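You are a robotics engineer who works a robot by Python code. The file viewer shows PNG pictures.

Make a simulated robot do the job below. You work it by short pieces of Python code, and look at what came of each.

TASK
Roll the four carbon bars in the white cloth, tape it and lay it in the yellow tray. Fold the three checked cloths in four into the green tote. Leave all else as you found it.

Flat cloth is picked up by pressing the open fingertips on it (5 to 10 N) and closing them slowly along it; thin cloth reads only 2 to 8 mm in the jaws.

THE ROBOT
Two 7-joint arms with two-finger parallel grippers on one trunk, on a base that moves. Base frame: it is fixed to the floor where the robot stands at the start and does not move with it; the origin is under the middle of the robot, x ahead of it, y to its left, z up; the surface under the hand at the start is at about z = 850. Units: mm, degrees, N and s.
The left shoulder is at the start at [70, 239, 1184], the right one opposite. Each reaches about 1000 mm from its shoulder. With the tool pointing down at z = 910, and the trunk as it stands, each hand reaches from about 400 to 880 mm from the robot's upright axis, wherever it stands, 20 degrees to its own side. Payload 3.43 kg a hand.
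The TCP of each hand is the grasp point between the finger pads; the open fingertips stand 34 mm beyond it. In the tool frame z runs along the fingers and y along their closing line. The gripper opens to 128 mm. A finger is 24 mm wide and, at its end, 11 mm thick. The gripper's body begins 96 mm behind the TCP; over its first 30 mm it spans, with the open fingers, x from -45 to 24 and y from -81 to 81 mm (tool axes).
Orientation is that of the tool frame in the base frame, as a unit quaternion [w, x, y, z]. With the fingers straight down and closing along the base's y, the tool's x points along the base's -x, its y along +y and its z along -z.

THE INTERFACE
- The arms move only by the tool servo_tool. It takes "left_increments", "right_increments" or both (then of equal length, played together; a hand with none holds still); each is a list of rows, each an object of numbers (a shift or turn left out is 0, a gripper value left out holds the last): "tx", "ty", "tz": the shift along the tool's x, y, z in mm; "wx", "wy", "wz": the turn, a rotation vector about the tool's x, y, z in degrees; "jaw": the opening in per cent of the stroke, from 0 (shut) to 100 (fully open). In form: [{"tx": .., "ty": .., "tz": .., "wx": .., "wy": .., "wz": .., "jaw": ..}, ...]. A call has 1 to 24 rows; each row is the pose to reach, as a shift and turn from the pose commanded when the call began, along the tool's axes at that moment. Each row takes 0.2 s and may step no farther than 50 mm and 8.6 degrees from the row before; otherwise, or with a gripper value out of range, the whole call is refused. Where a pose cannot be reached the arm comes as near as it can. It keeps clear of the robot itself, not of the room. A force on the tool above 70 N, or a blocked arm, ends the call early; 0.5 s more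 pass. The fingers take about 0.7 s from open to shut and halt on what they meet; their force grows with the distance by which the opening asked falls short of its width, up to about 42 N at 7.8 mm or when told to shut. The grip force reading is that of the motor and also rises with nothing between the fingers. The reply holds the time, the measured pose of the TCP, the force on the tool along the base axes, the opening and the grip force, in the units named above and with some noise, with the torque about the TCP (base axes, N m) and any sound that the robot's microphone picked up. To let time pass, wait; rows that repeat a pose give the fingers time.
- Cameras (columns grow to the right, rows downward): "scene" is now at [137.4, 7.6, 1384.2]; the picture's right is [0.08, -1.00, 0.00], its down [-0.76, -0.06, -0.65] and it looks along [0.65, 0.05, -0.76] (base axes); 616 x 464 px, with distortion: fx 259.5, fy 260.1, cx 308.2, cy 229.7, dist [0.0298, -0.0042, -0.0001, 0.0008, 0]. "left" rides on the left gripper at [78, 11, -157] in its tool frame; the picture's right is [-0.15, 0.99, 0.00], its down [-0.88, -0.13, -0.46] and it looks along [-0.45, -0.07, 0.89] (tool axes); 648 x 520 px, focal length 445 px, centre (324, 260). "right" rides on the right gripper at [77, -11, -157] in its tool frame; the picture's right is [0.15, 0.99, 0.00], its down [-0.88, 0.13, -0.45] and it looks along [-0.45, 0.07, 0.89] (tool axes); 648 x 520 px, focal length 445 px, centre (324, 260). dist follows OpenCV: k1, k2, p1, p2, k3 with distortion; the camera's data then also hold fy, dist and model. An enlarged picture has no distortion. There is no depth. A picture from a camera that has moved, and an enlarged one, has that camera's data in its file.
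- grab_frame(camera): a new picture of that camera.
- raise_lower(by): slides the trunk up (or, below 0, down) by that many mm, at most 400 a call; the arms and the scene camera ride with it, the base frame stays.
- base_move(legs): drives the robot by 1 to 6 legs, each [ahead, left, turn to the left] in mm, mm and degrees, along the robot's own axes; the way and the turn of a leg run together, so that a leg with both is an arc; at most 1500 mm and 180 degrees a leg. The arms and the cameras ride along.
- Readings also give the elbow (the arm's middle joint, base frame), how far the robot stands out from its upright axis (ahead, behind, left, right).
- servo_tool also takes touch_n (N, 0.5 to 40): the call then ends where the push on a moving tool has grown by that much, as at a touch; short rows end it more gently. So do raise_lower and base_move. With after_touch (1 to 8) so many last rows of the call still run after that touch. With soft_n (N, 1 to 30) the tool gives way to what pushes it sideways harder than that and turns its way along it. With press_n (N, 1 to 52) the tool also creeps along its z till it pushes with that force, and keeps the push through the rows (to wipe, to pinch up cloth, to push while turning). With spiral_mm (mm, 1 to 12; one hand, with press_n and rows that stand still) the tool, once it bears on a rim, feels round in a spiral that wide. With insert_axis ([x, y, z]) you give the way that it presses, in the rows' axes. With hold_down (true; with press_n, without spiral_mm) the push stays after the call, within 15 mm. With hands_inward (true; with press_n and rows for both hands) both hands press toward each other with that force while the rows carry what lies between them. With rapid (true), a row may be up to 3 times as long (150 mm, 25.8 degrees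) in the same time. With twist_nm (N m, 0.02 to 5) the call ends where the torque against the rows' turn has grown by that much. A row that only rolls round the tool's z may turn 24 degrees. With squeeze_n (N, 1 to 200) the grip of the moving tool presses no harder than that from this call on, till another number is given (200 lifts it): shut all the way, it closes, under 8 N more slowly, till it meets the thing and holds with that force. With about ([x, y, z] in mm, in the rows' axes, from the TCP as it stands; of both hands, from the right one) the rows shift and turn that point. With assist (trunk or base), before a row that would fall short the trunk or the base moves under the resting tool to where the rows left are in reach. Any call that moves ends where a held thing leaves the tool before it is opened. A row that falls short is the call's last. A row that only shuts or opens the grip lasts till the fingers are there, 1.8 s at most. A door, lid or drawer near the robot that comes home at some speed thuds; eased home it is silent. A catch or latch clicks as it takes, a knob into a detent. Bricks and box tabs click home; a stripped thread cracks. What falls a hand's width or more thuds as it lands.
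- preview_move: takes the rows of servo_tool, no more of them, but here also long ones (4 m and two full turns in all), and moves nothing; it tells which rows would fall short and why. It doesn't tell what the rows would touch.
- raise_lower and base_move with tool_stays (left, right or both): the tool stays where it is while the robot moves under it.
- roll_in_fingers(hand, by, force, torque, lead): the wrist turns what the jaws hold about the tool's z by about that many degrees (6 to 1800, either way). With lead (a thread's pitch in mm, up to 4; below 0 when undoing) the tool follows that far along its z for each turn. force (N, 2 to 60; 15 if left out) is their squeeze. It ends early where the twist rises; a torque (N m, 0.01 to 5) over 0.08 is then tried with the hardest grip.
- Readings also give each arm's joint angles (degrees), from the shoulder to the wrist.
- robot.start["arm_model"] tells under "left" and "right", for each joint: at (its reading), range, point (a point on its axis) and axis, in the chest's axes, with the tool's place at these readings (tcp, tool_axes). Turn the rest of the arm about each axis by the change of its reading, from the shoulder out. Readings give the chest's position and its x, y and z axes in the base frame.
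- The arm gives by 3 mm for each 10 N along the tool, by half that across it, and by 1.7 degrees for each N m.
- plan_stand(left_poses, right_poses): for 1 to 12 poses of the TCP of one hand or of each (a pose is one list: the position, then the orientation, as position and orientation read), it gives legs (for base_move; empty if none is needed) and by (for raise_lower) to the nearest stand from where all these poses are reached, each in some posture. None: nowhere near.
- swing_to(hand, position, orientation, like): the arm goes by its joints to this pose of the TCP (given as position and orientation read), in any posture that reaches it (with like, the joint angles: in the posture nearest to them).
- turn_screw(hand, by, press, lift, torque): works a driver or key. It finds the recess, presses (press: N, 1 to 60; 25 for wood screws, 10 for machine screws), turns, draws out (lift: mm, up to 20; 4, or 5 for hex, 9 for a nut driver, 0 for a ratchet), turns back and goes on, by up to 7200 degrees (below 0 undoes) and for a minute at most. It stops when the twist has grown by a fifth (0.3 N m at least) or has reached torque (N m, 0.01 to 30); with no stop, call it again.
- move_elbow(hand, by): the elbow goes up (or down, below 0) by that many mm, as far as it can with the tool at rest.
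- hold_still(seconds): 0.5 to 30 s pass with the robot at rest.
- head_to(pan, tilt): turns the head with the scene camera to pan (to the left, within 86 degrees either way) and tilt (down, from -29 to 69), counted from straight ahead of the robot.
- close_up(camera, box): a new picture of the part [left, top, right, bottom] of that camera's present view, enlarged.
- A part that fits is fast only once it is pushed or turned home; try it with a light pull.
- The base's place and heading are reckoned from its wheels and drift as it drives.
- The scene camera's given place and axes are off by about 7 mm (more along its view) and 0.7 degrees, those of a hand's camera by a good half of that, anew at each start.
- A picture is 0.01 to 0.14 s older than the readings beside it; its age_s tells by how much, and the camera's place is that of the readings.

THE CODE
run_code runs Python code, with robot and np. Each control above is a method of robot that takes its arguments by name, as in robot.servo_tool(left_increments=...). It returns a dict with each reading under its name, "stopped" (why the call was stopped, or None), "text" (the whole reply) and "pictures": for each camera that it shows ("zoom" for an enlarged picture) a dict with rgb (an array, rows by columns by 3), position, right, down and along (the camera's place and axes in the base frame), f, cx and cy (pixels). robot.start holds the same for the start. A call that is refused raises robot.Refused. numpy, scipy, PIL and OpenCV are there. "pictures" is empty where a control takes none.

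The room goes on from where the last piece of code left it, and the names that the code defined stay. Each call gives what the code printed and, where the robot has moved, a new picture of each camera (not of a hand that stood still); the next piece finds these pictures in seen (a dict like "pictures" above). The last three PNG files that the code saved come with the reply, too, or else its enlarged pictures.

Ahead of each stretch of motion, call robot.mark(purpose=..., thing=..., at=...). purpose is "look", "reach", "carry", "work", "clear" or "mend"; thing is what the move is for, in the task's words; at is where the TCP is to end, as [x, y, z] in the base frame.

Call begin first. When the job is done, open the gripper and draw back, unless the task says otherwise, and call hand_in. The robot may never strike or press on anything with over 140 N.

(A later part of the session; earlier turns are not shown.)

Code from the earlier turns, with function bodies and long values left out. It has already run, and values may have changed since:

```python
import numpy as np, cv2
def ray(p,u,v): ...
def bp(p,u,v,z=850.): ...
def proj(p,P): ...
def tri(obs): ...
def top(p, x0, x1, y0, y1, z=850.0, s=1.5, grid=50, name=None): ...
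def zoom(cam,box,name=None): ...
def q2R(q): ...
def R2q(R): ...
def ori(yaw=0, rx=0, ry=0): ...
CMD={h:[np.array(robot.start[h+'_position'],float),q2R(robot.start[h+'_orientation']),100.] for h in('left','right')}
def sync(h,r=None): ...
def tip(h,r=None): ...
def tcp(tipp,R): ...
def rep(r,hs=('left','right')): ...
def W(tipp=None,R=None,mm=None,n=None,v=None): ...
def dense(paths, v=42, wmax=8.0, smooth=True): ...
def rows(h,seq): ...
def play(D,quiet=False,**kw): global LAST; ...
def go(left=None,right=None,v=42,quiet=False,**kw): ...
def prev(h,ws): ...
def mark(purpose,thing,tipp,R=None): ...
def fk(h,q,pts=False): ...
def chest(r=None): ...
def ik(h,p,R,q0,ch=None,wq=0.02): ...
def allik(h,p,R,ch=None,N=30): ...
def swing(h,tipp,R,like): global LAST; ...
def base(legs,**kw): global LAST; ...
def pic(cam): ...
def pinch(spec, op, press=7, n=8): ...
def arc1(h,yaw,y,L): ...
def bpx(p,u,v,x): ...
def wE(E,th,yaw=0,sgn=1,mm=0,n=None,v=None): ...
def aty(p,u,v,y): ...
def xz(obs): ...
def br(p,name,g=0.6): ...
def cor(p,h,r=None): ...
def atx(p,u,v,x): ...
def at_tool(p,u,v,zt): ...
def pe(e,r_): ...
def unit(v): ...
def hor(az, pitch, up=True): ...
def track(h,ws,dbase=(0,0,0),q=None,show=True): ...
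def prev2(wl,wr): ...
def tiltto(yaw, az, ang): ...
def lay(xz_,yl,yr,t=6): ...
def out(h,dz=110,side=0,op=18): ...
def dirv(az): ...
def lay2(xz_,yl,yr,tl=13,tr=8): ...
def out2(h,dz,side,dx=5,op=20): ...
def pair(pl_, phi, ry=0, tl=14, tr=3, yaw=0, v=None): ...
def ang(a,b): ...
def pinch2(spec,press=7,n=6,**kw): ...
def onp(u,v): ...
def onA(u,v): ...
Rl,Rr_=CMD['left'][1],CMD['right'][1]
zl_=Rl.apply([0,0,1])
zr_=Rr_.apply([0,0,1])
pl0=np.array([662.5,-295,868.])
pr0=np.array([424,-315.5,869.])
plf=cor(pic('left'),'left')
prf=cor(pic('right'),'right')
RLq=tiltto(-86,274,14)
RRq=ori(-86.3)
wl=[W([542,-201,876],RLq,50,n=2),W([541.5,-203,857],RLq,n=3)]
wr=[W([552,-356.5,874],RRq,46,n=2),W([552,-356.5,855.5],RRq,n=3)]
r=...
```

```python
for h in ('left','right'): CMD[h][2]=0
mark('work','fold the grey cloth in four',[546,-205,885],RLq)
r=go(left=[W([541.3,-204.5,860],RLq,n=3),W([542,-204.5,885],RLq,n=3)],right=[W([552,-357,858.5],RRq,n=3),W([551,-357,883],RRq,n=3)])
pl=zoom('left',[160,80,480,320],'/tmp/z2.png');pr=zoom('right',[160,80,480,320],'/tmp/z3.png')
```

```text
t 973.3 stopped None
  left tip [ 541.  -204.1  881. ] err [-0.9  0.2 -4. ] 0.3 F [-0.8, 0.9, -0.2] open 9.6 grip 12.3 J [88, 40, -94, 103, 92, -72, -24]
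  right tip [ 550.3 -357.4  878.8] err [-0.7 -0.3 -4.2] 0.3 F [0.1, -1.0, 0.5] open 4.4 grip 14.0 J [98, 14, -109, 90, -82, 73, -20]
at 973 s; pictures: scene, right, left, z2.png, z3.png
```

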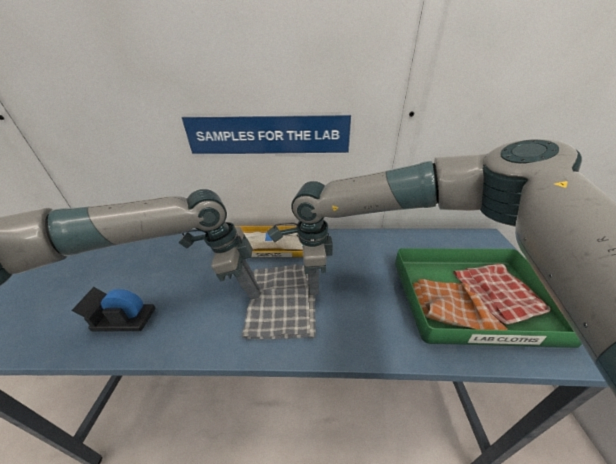

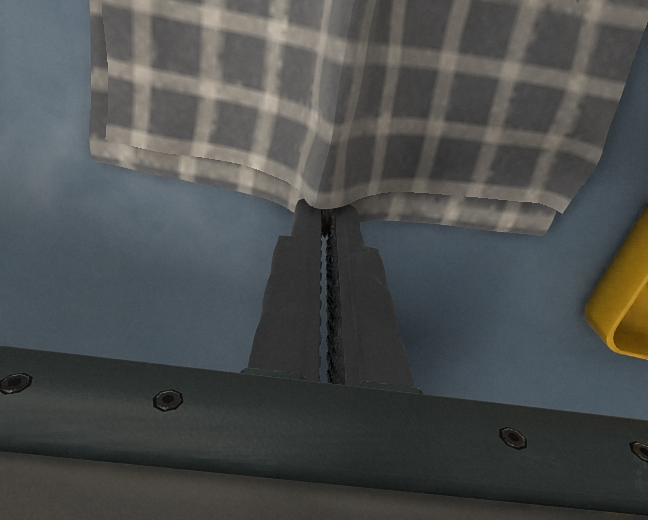

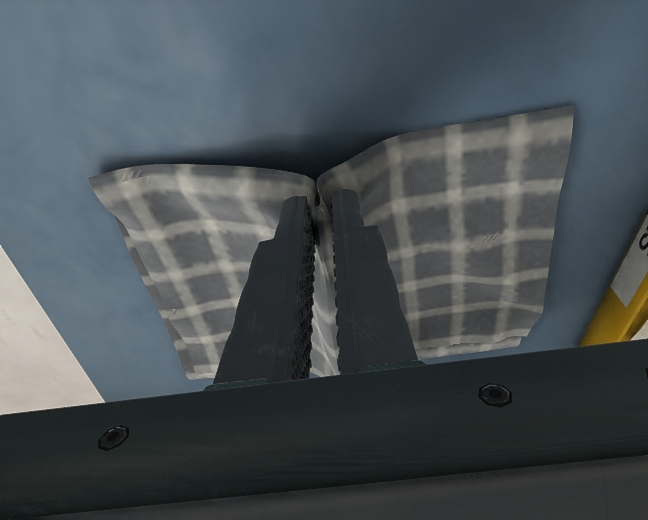

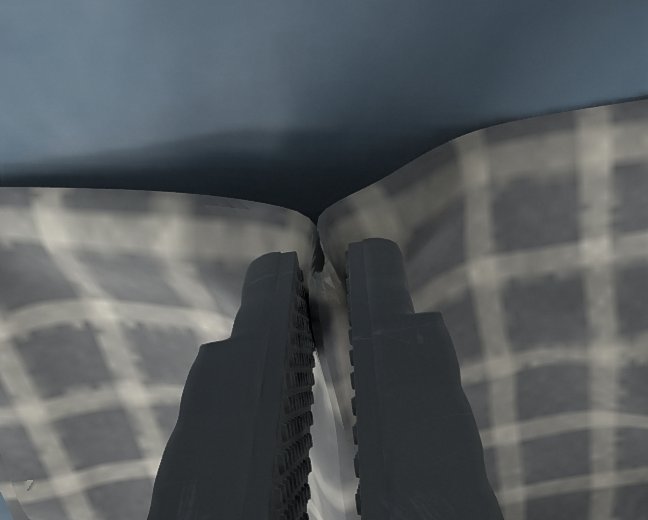

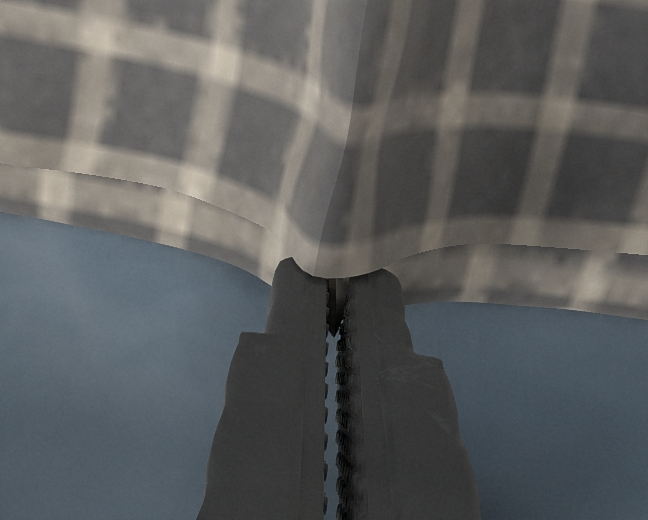

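```python
wl=[W([540,-204.5,960],ori(-88,-13,0),v=18),W([520,-204.5,1025],ori(-90,-12,0),v=20),W([460,-204.5,1058],ori(-90,-12,0),v=20),W([400,-204.5,1062],ori(-90,-12,0),v=20)]
wr=[W([546,-357.5,958],ori(-88,2,0),v=18),W([521,-358,1024],ori(-90,5,0),v=20),W([460,-358,1057],ori(-90,6,0),v=20),W([400,-358,1061],ori(-90,6,0),v=20)]
if prev2(wl,wr):
    mark('work','fold the grey cloth in four',wl[-1]['p'],wl[-1]['R'])
    r=go(left=wl,right=wr)
ps=zoom('scene',[190,240,360,370],'/tmp/z1.png')
```

```text
every row is in reach
t 977.7 stopped None
  left tip [ 399.6 -204.4 1058.9] err [-0.3  0.1 -3.1] 0.2 F [-0.6, 1.0, 0.7] open 4.1 grip 13.9 J [104, 46, -86, 126, 109, -84, -8]
  right tip [ 400.6 -357.7 1057.2] err [ 0.9  0.7 -3.7] 0.8 F [0.1, -0.3, 0.6] open 4.4 grip 14.3 J [115, 23, -98, 117, -68, 76, 1]
at 978 s; pictures: scene, right, left, z1.png
```

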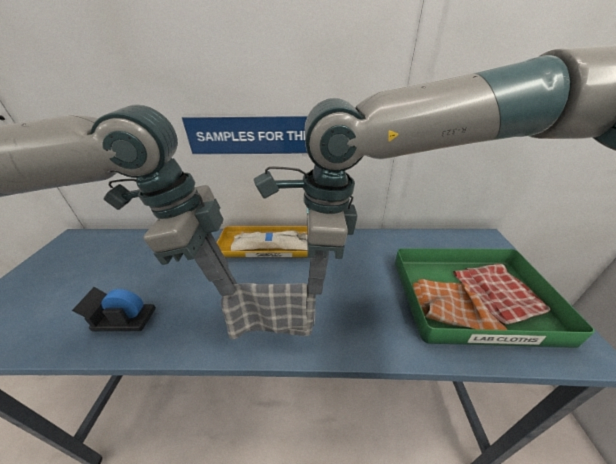

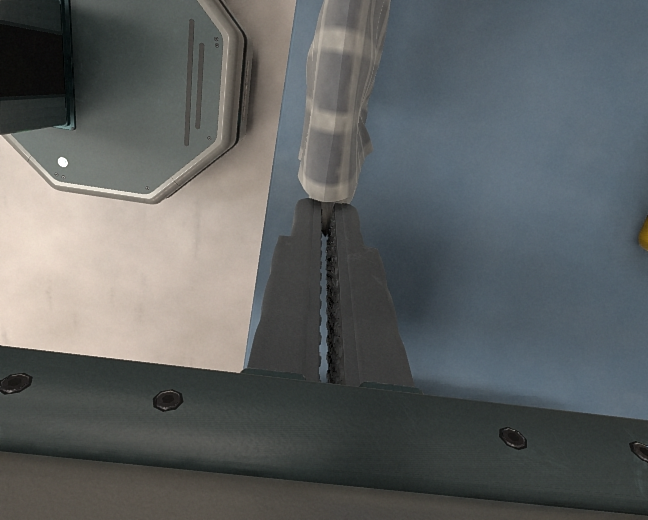

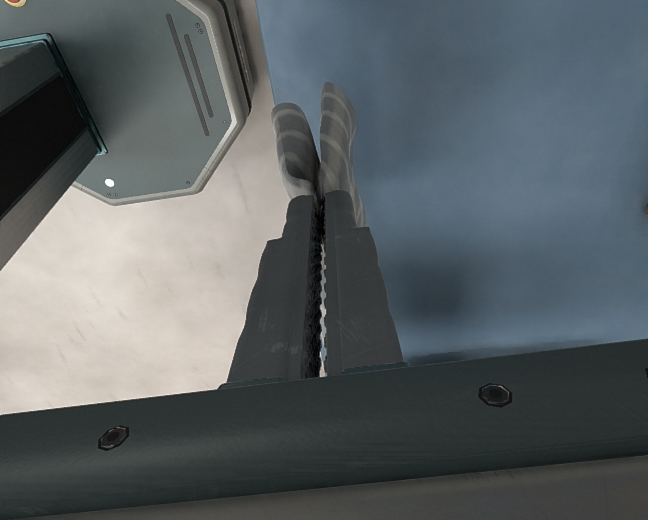

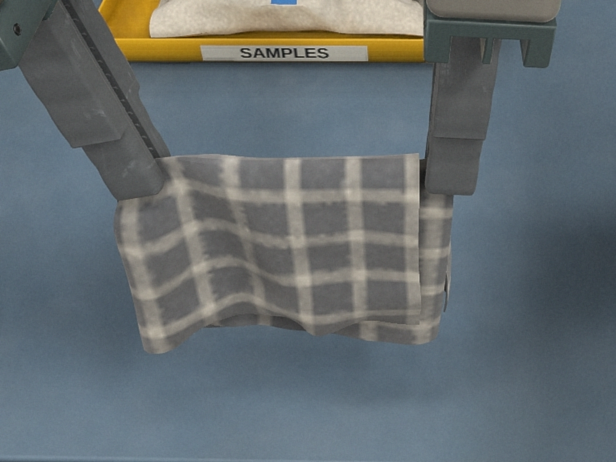

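```python
mark('carry','grey cloth',[400,-642,1059],ori(-90,-12,0))
r=base([[0,-437,0]])
for h in ('left','right'): CMD[h][2]=0
print(tip('left'),tip('right'),r['left_opening'],r['right_opening'])
```

```text
[-66.4, -776.3, -0.4] None
[ 400.74175075 -642.7338049  1058.51490864] [ 400.51635021 -795.73244703 1057.05856622] 4.1 4.4
at 981 s; pictures: scene, right, left
```

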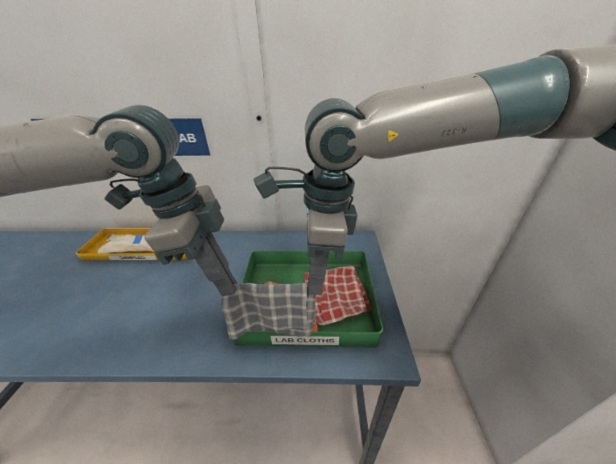

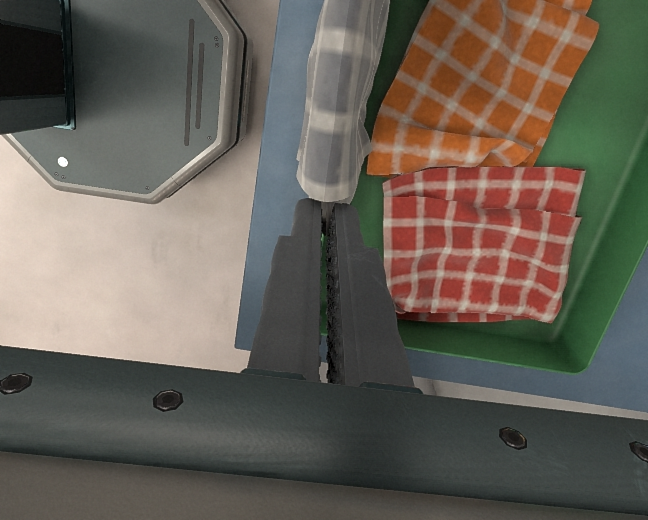

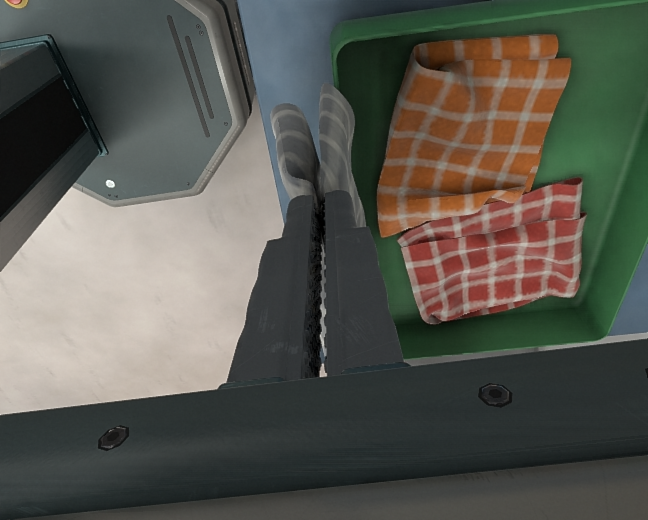

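```python
ps=zoom('scene',[170,220,430,380],'/tmp/z1.png')
top(ps,380,720,-980,-560,z=858,s=1.6,name='/tmp/z2.png')
prf=cor(pic('right'),'right');top(prf,380,720,-980,-560,z=907,s=1.6,name='/tmp/z3.png');
```

```text
at 981 s; pictures: z1.png, z2.png, z3.png
```

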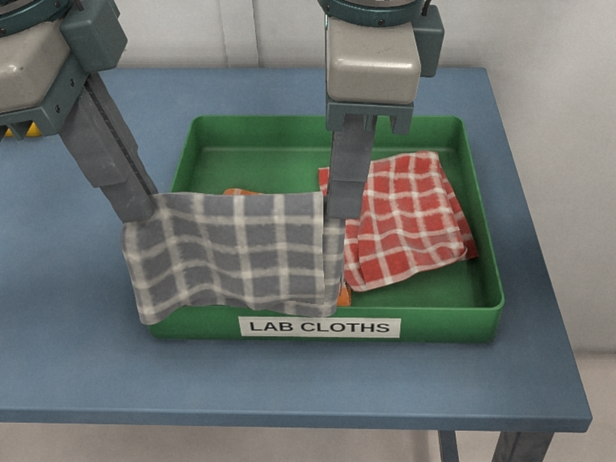

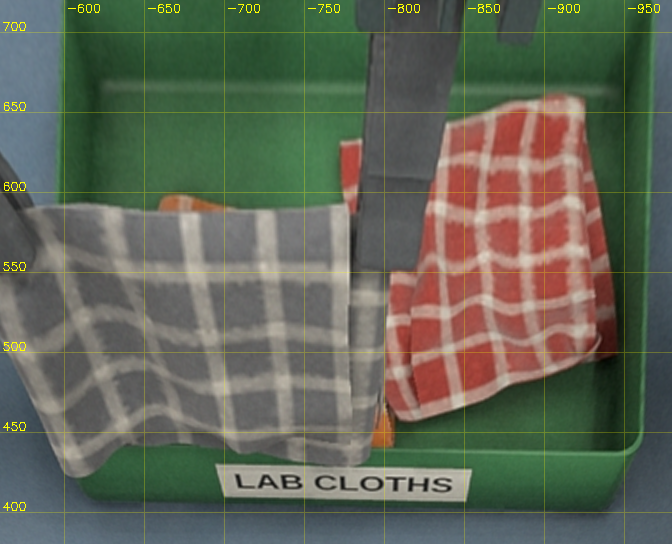

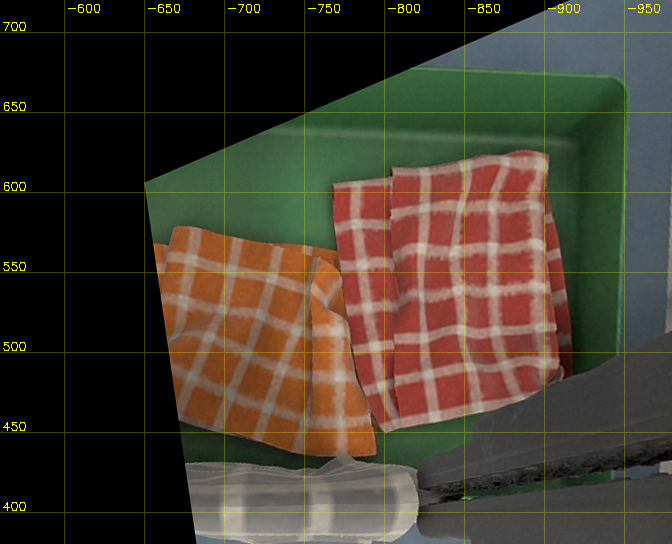

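```python
path=[(368,1035,0),(360,1000,0),(420,988,4),(488,966,8),(548,930,10),(585,900,12),(600,884,12)]
wl,wr=lay2(path,-654,-807,12,6)
for w in wl+wr: w['v']=20
wl[-1]['v']=wr[-1]['v']=12
if prev2(wl,wr):
    mark('carry','grey cloth',wl[-1]['p'],wl[-1]['R'])
    r=go(left=wl,right=wr)
ps=zoom('scene',[210,230,400,360],'/tmp/z1.png')
```

```text
every row is in reach
t 986.0 stopped None
  left tip [ 600.3 -654.1  883.3] err [ 0.4 -0.1 -0.7] 0.1 F [-0.7, 0.9, 0.9] open 4.1 grip 14.0 J [86, 28, -92, 75, 104, -85, -44]
  right tip [ 600.5 -807.2  883.4] err [ 0.4 -0.2 -0.6] 0.1 F [0.4, -0.7, 0.9] open 4.4 grip 14.3 J [92, 12, -104, 67, -70, 81, -39]
at 986 s; pictures: scene, right, left, z1.png
```

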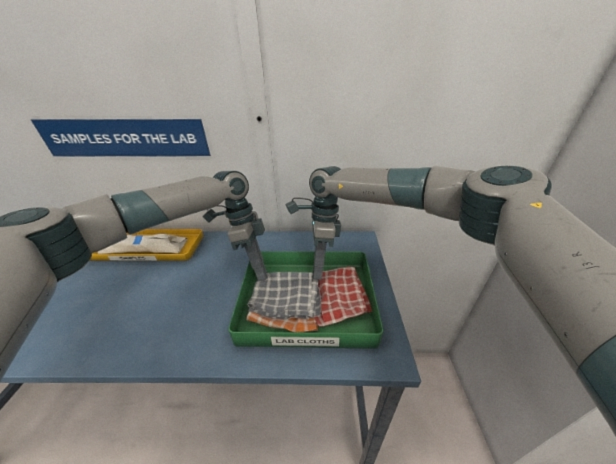

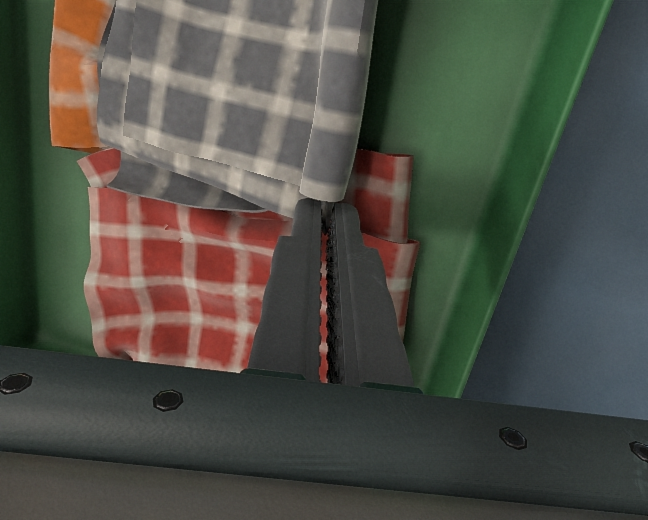

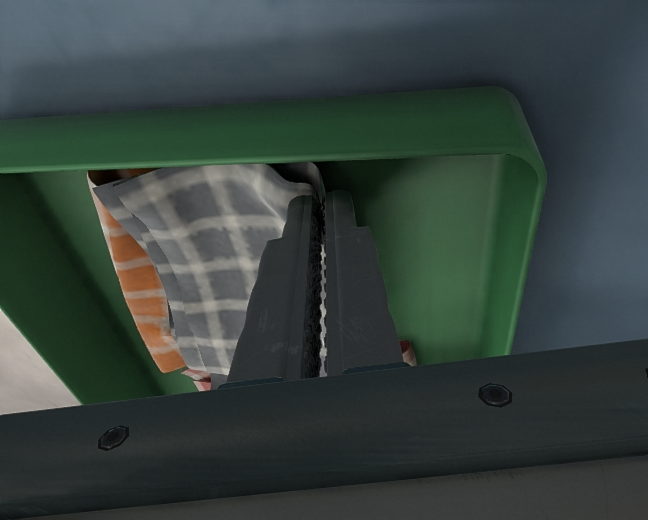

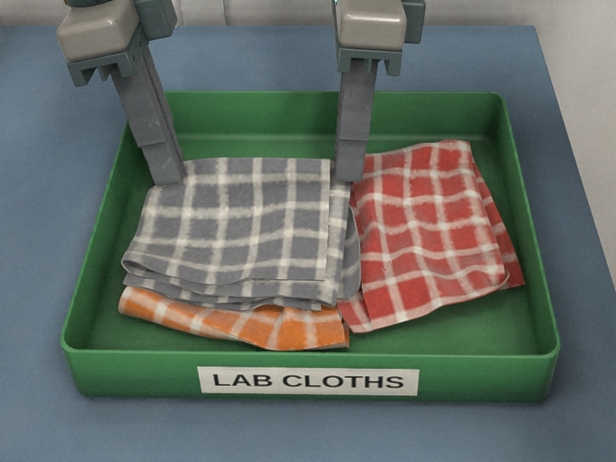

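```python
RLe,RRe=ori(-90,-12,27),ori(-90,6,27)
pL,pR=np.array([606,-654,880.]),np.array([606,-807,882.]);zL,zR=RLe.apply([0,0,1]),RRe.apply([0,0,1])
wl=[W(pL,RLe,n=3),W(pL,RLe,22,n=4),W(pL-zL*36,RLe,24,v=14),W([605,-630,965],ori(-90,-12,8),30)]
wr=[W(pR,RRe,n=3),W(pR,RRe,22,n=4),W(pR-zR*36,RRe,24,v=14),W([605,-830,965],ori(-90,8,8),30)]
if prev2(wl,wr):
    mark('clear','grey cloth',wl[-1]['p'],wl[-1]['R'])
    r=go(left=wl,right=wr)
ps=zoom('scene',[220,240,395,355],'/tmp/z1.png')
```

```text
every row is in reach
t 990.2 stopped None
  left tip [ 604.6 -629.8  965.6] err [-0.5  0.4  0.6] 0.4 F [-0.7, 1.1, 0.5] open 31.1 grip 0.1 J [93, 32, -91, 80, 106, -88, -42]
  right tip [ 604.6 -830.   965.8] err [-0.4  0.   0.8] 0.3 F [-0.1, -0.7, 1.0] open 30.3 grip 0.0 J [100, 18, -102, 74, -67, 82, -37]
at 990 s; pictures: scene, right, left, z1.png
```

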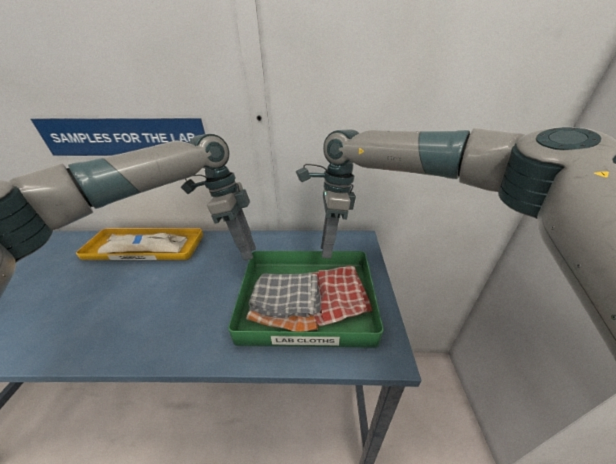

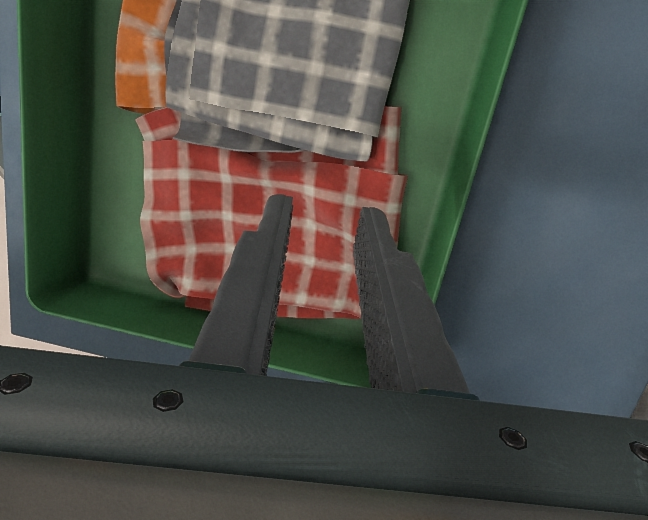

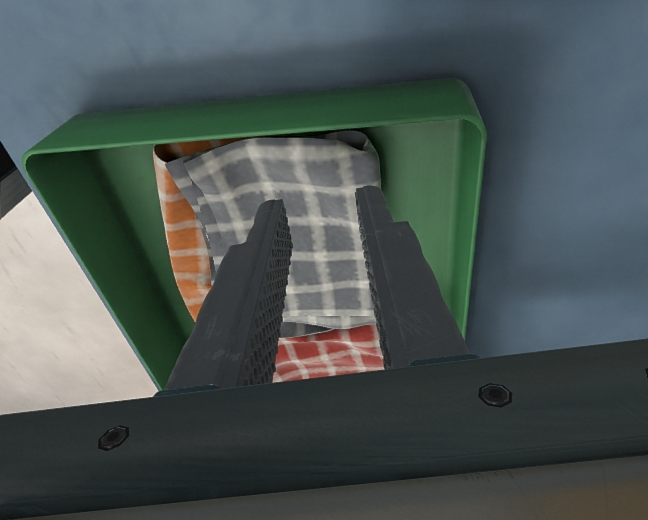

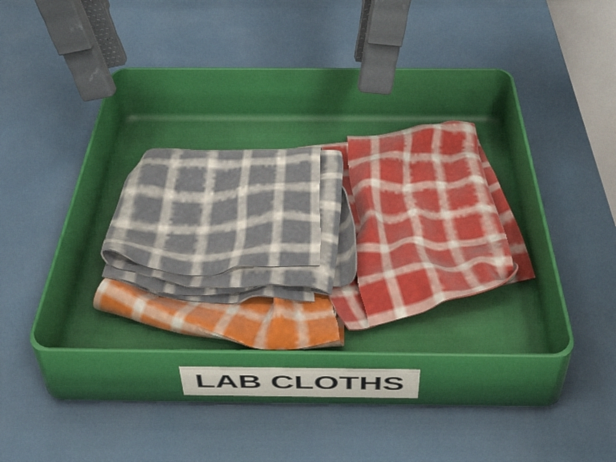

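```python
wl=[W([470,-520,1080],ori(-70,-8,-6),80)];wr=[W([470,-1010,1080],ori(-100,8,-6),80)]
if prev2(wl,wr):
    mark('clear','tote',wl[-1]['p'],wl[-1]['R'])
    r=go(left=wl,right=wr,v=32)
ps=zoom('scene',[220,240,395,355],'/tmp/z1.png')
pt=zoom('scene',[65,215,215,275],'/tmp/z2.png')
top(ps,400,700,-970,-590,z=872,s=2,name='/tmp/z3.png');
```

```text
every row is in reach
t 993.1 stopped None
  left tip [ 469.3 -520.1 1080.3] err [-0.9 -0.   0.3] 0.3 F [-0.8, 0.6, 0.6] open 79.9 grip 0.0 J [108, 56, -89, 117, 105, -90, -7]
  right tip [  469.1 -1010.   1080.4] err [-1.   0.   0.4] 0.1 F [0.5, -0.7, 0.5] open 80.3 grip 0.0 J [117, 52, -101, 117, -72, 82, -16]
at 993 s; pictures: scene, right, left, z1.png, z2.png, z3.png
```

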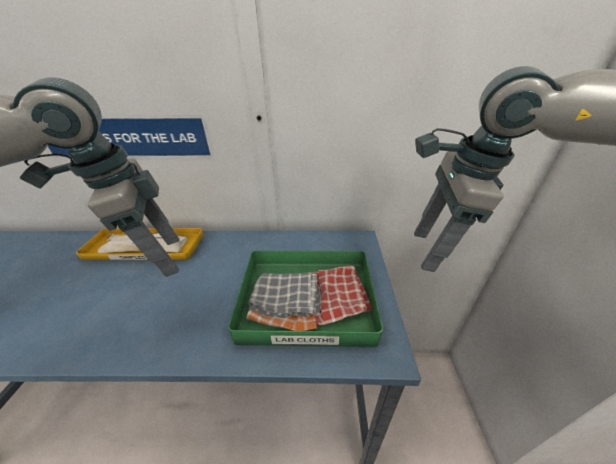

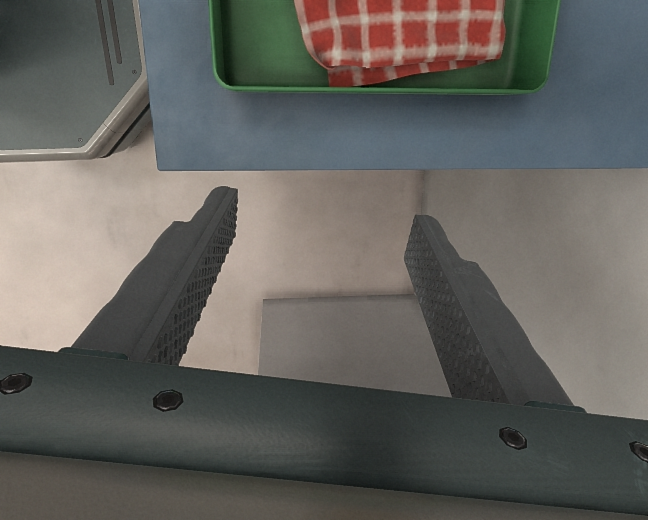

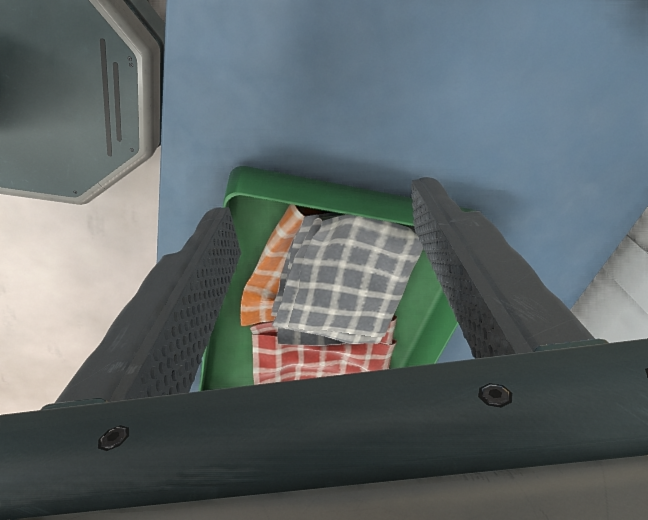

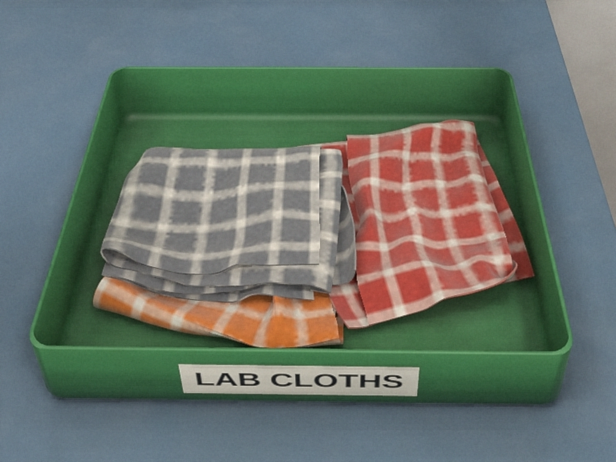

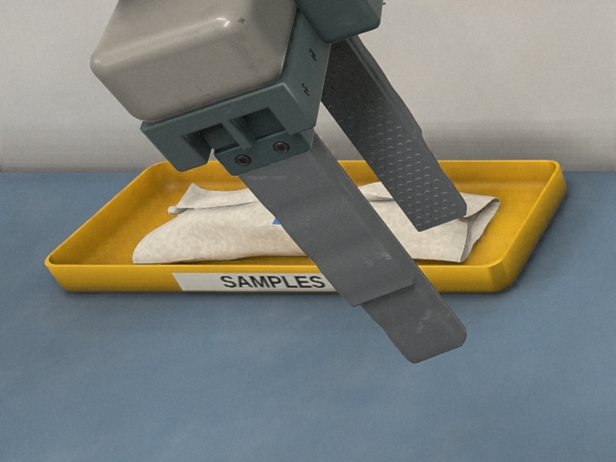

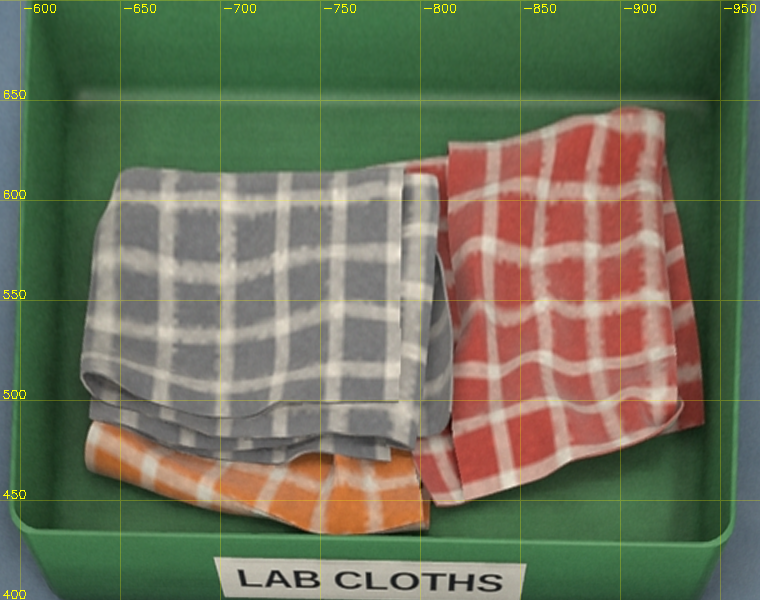

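Request:
hand_in()

```text
Handed in.
```

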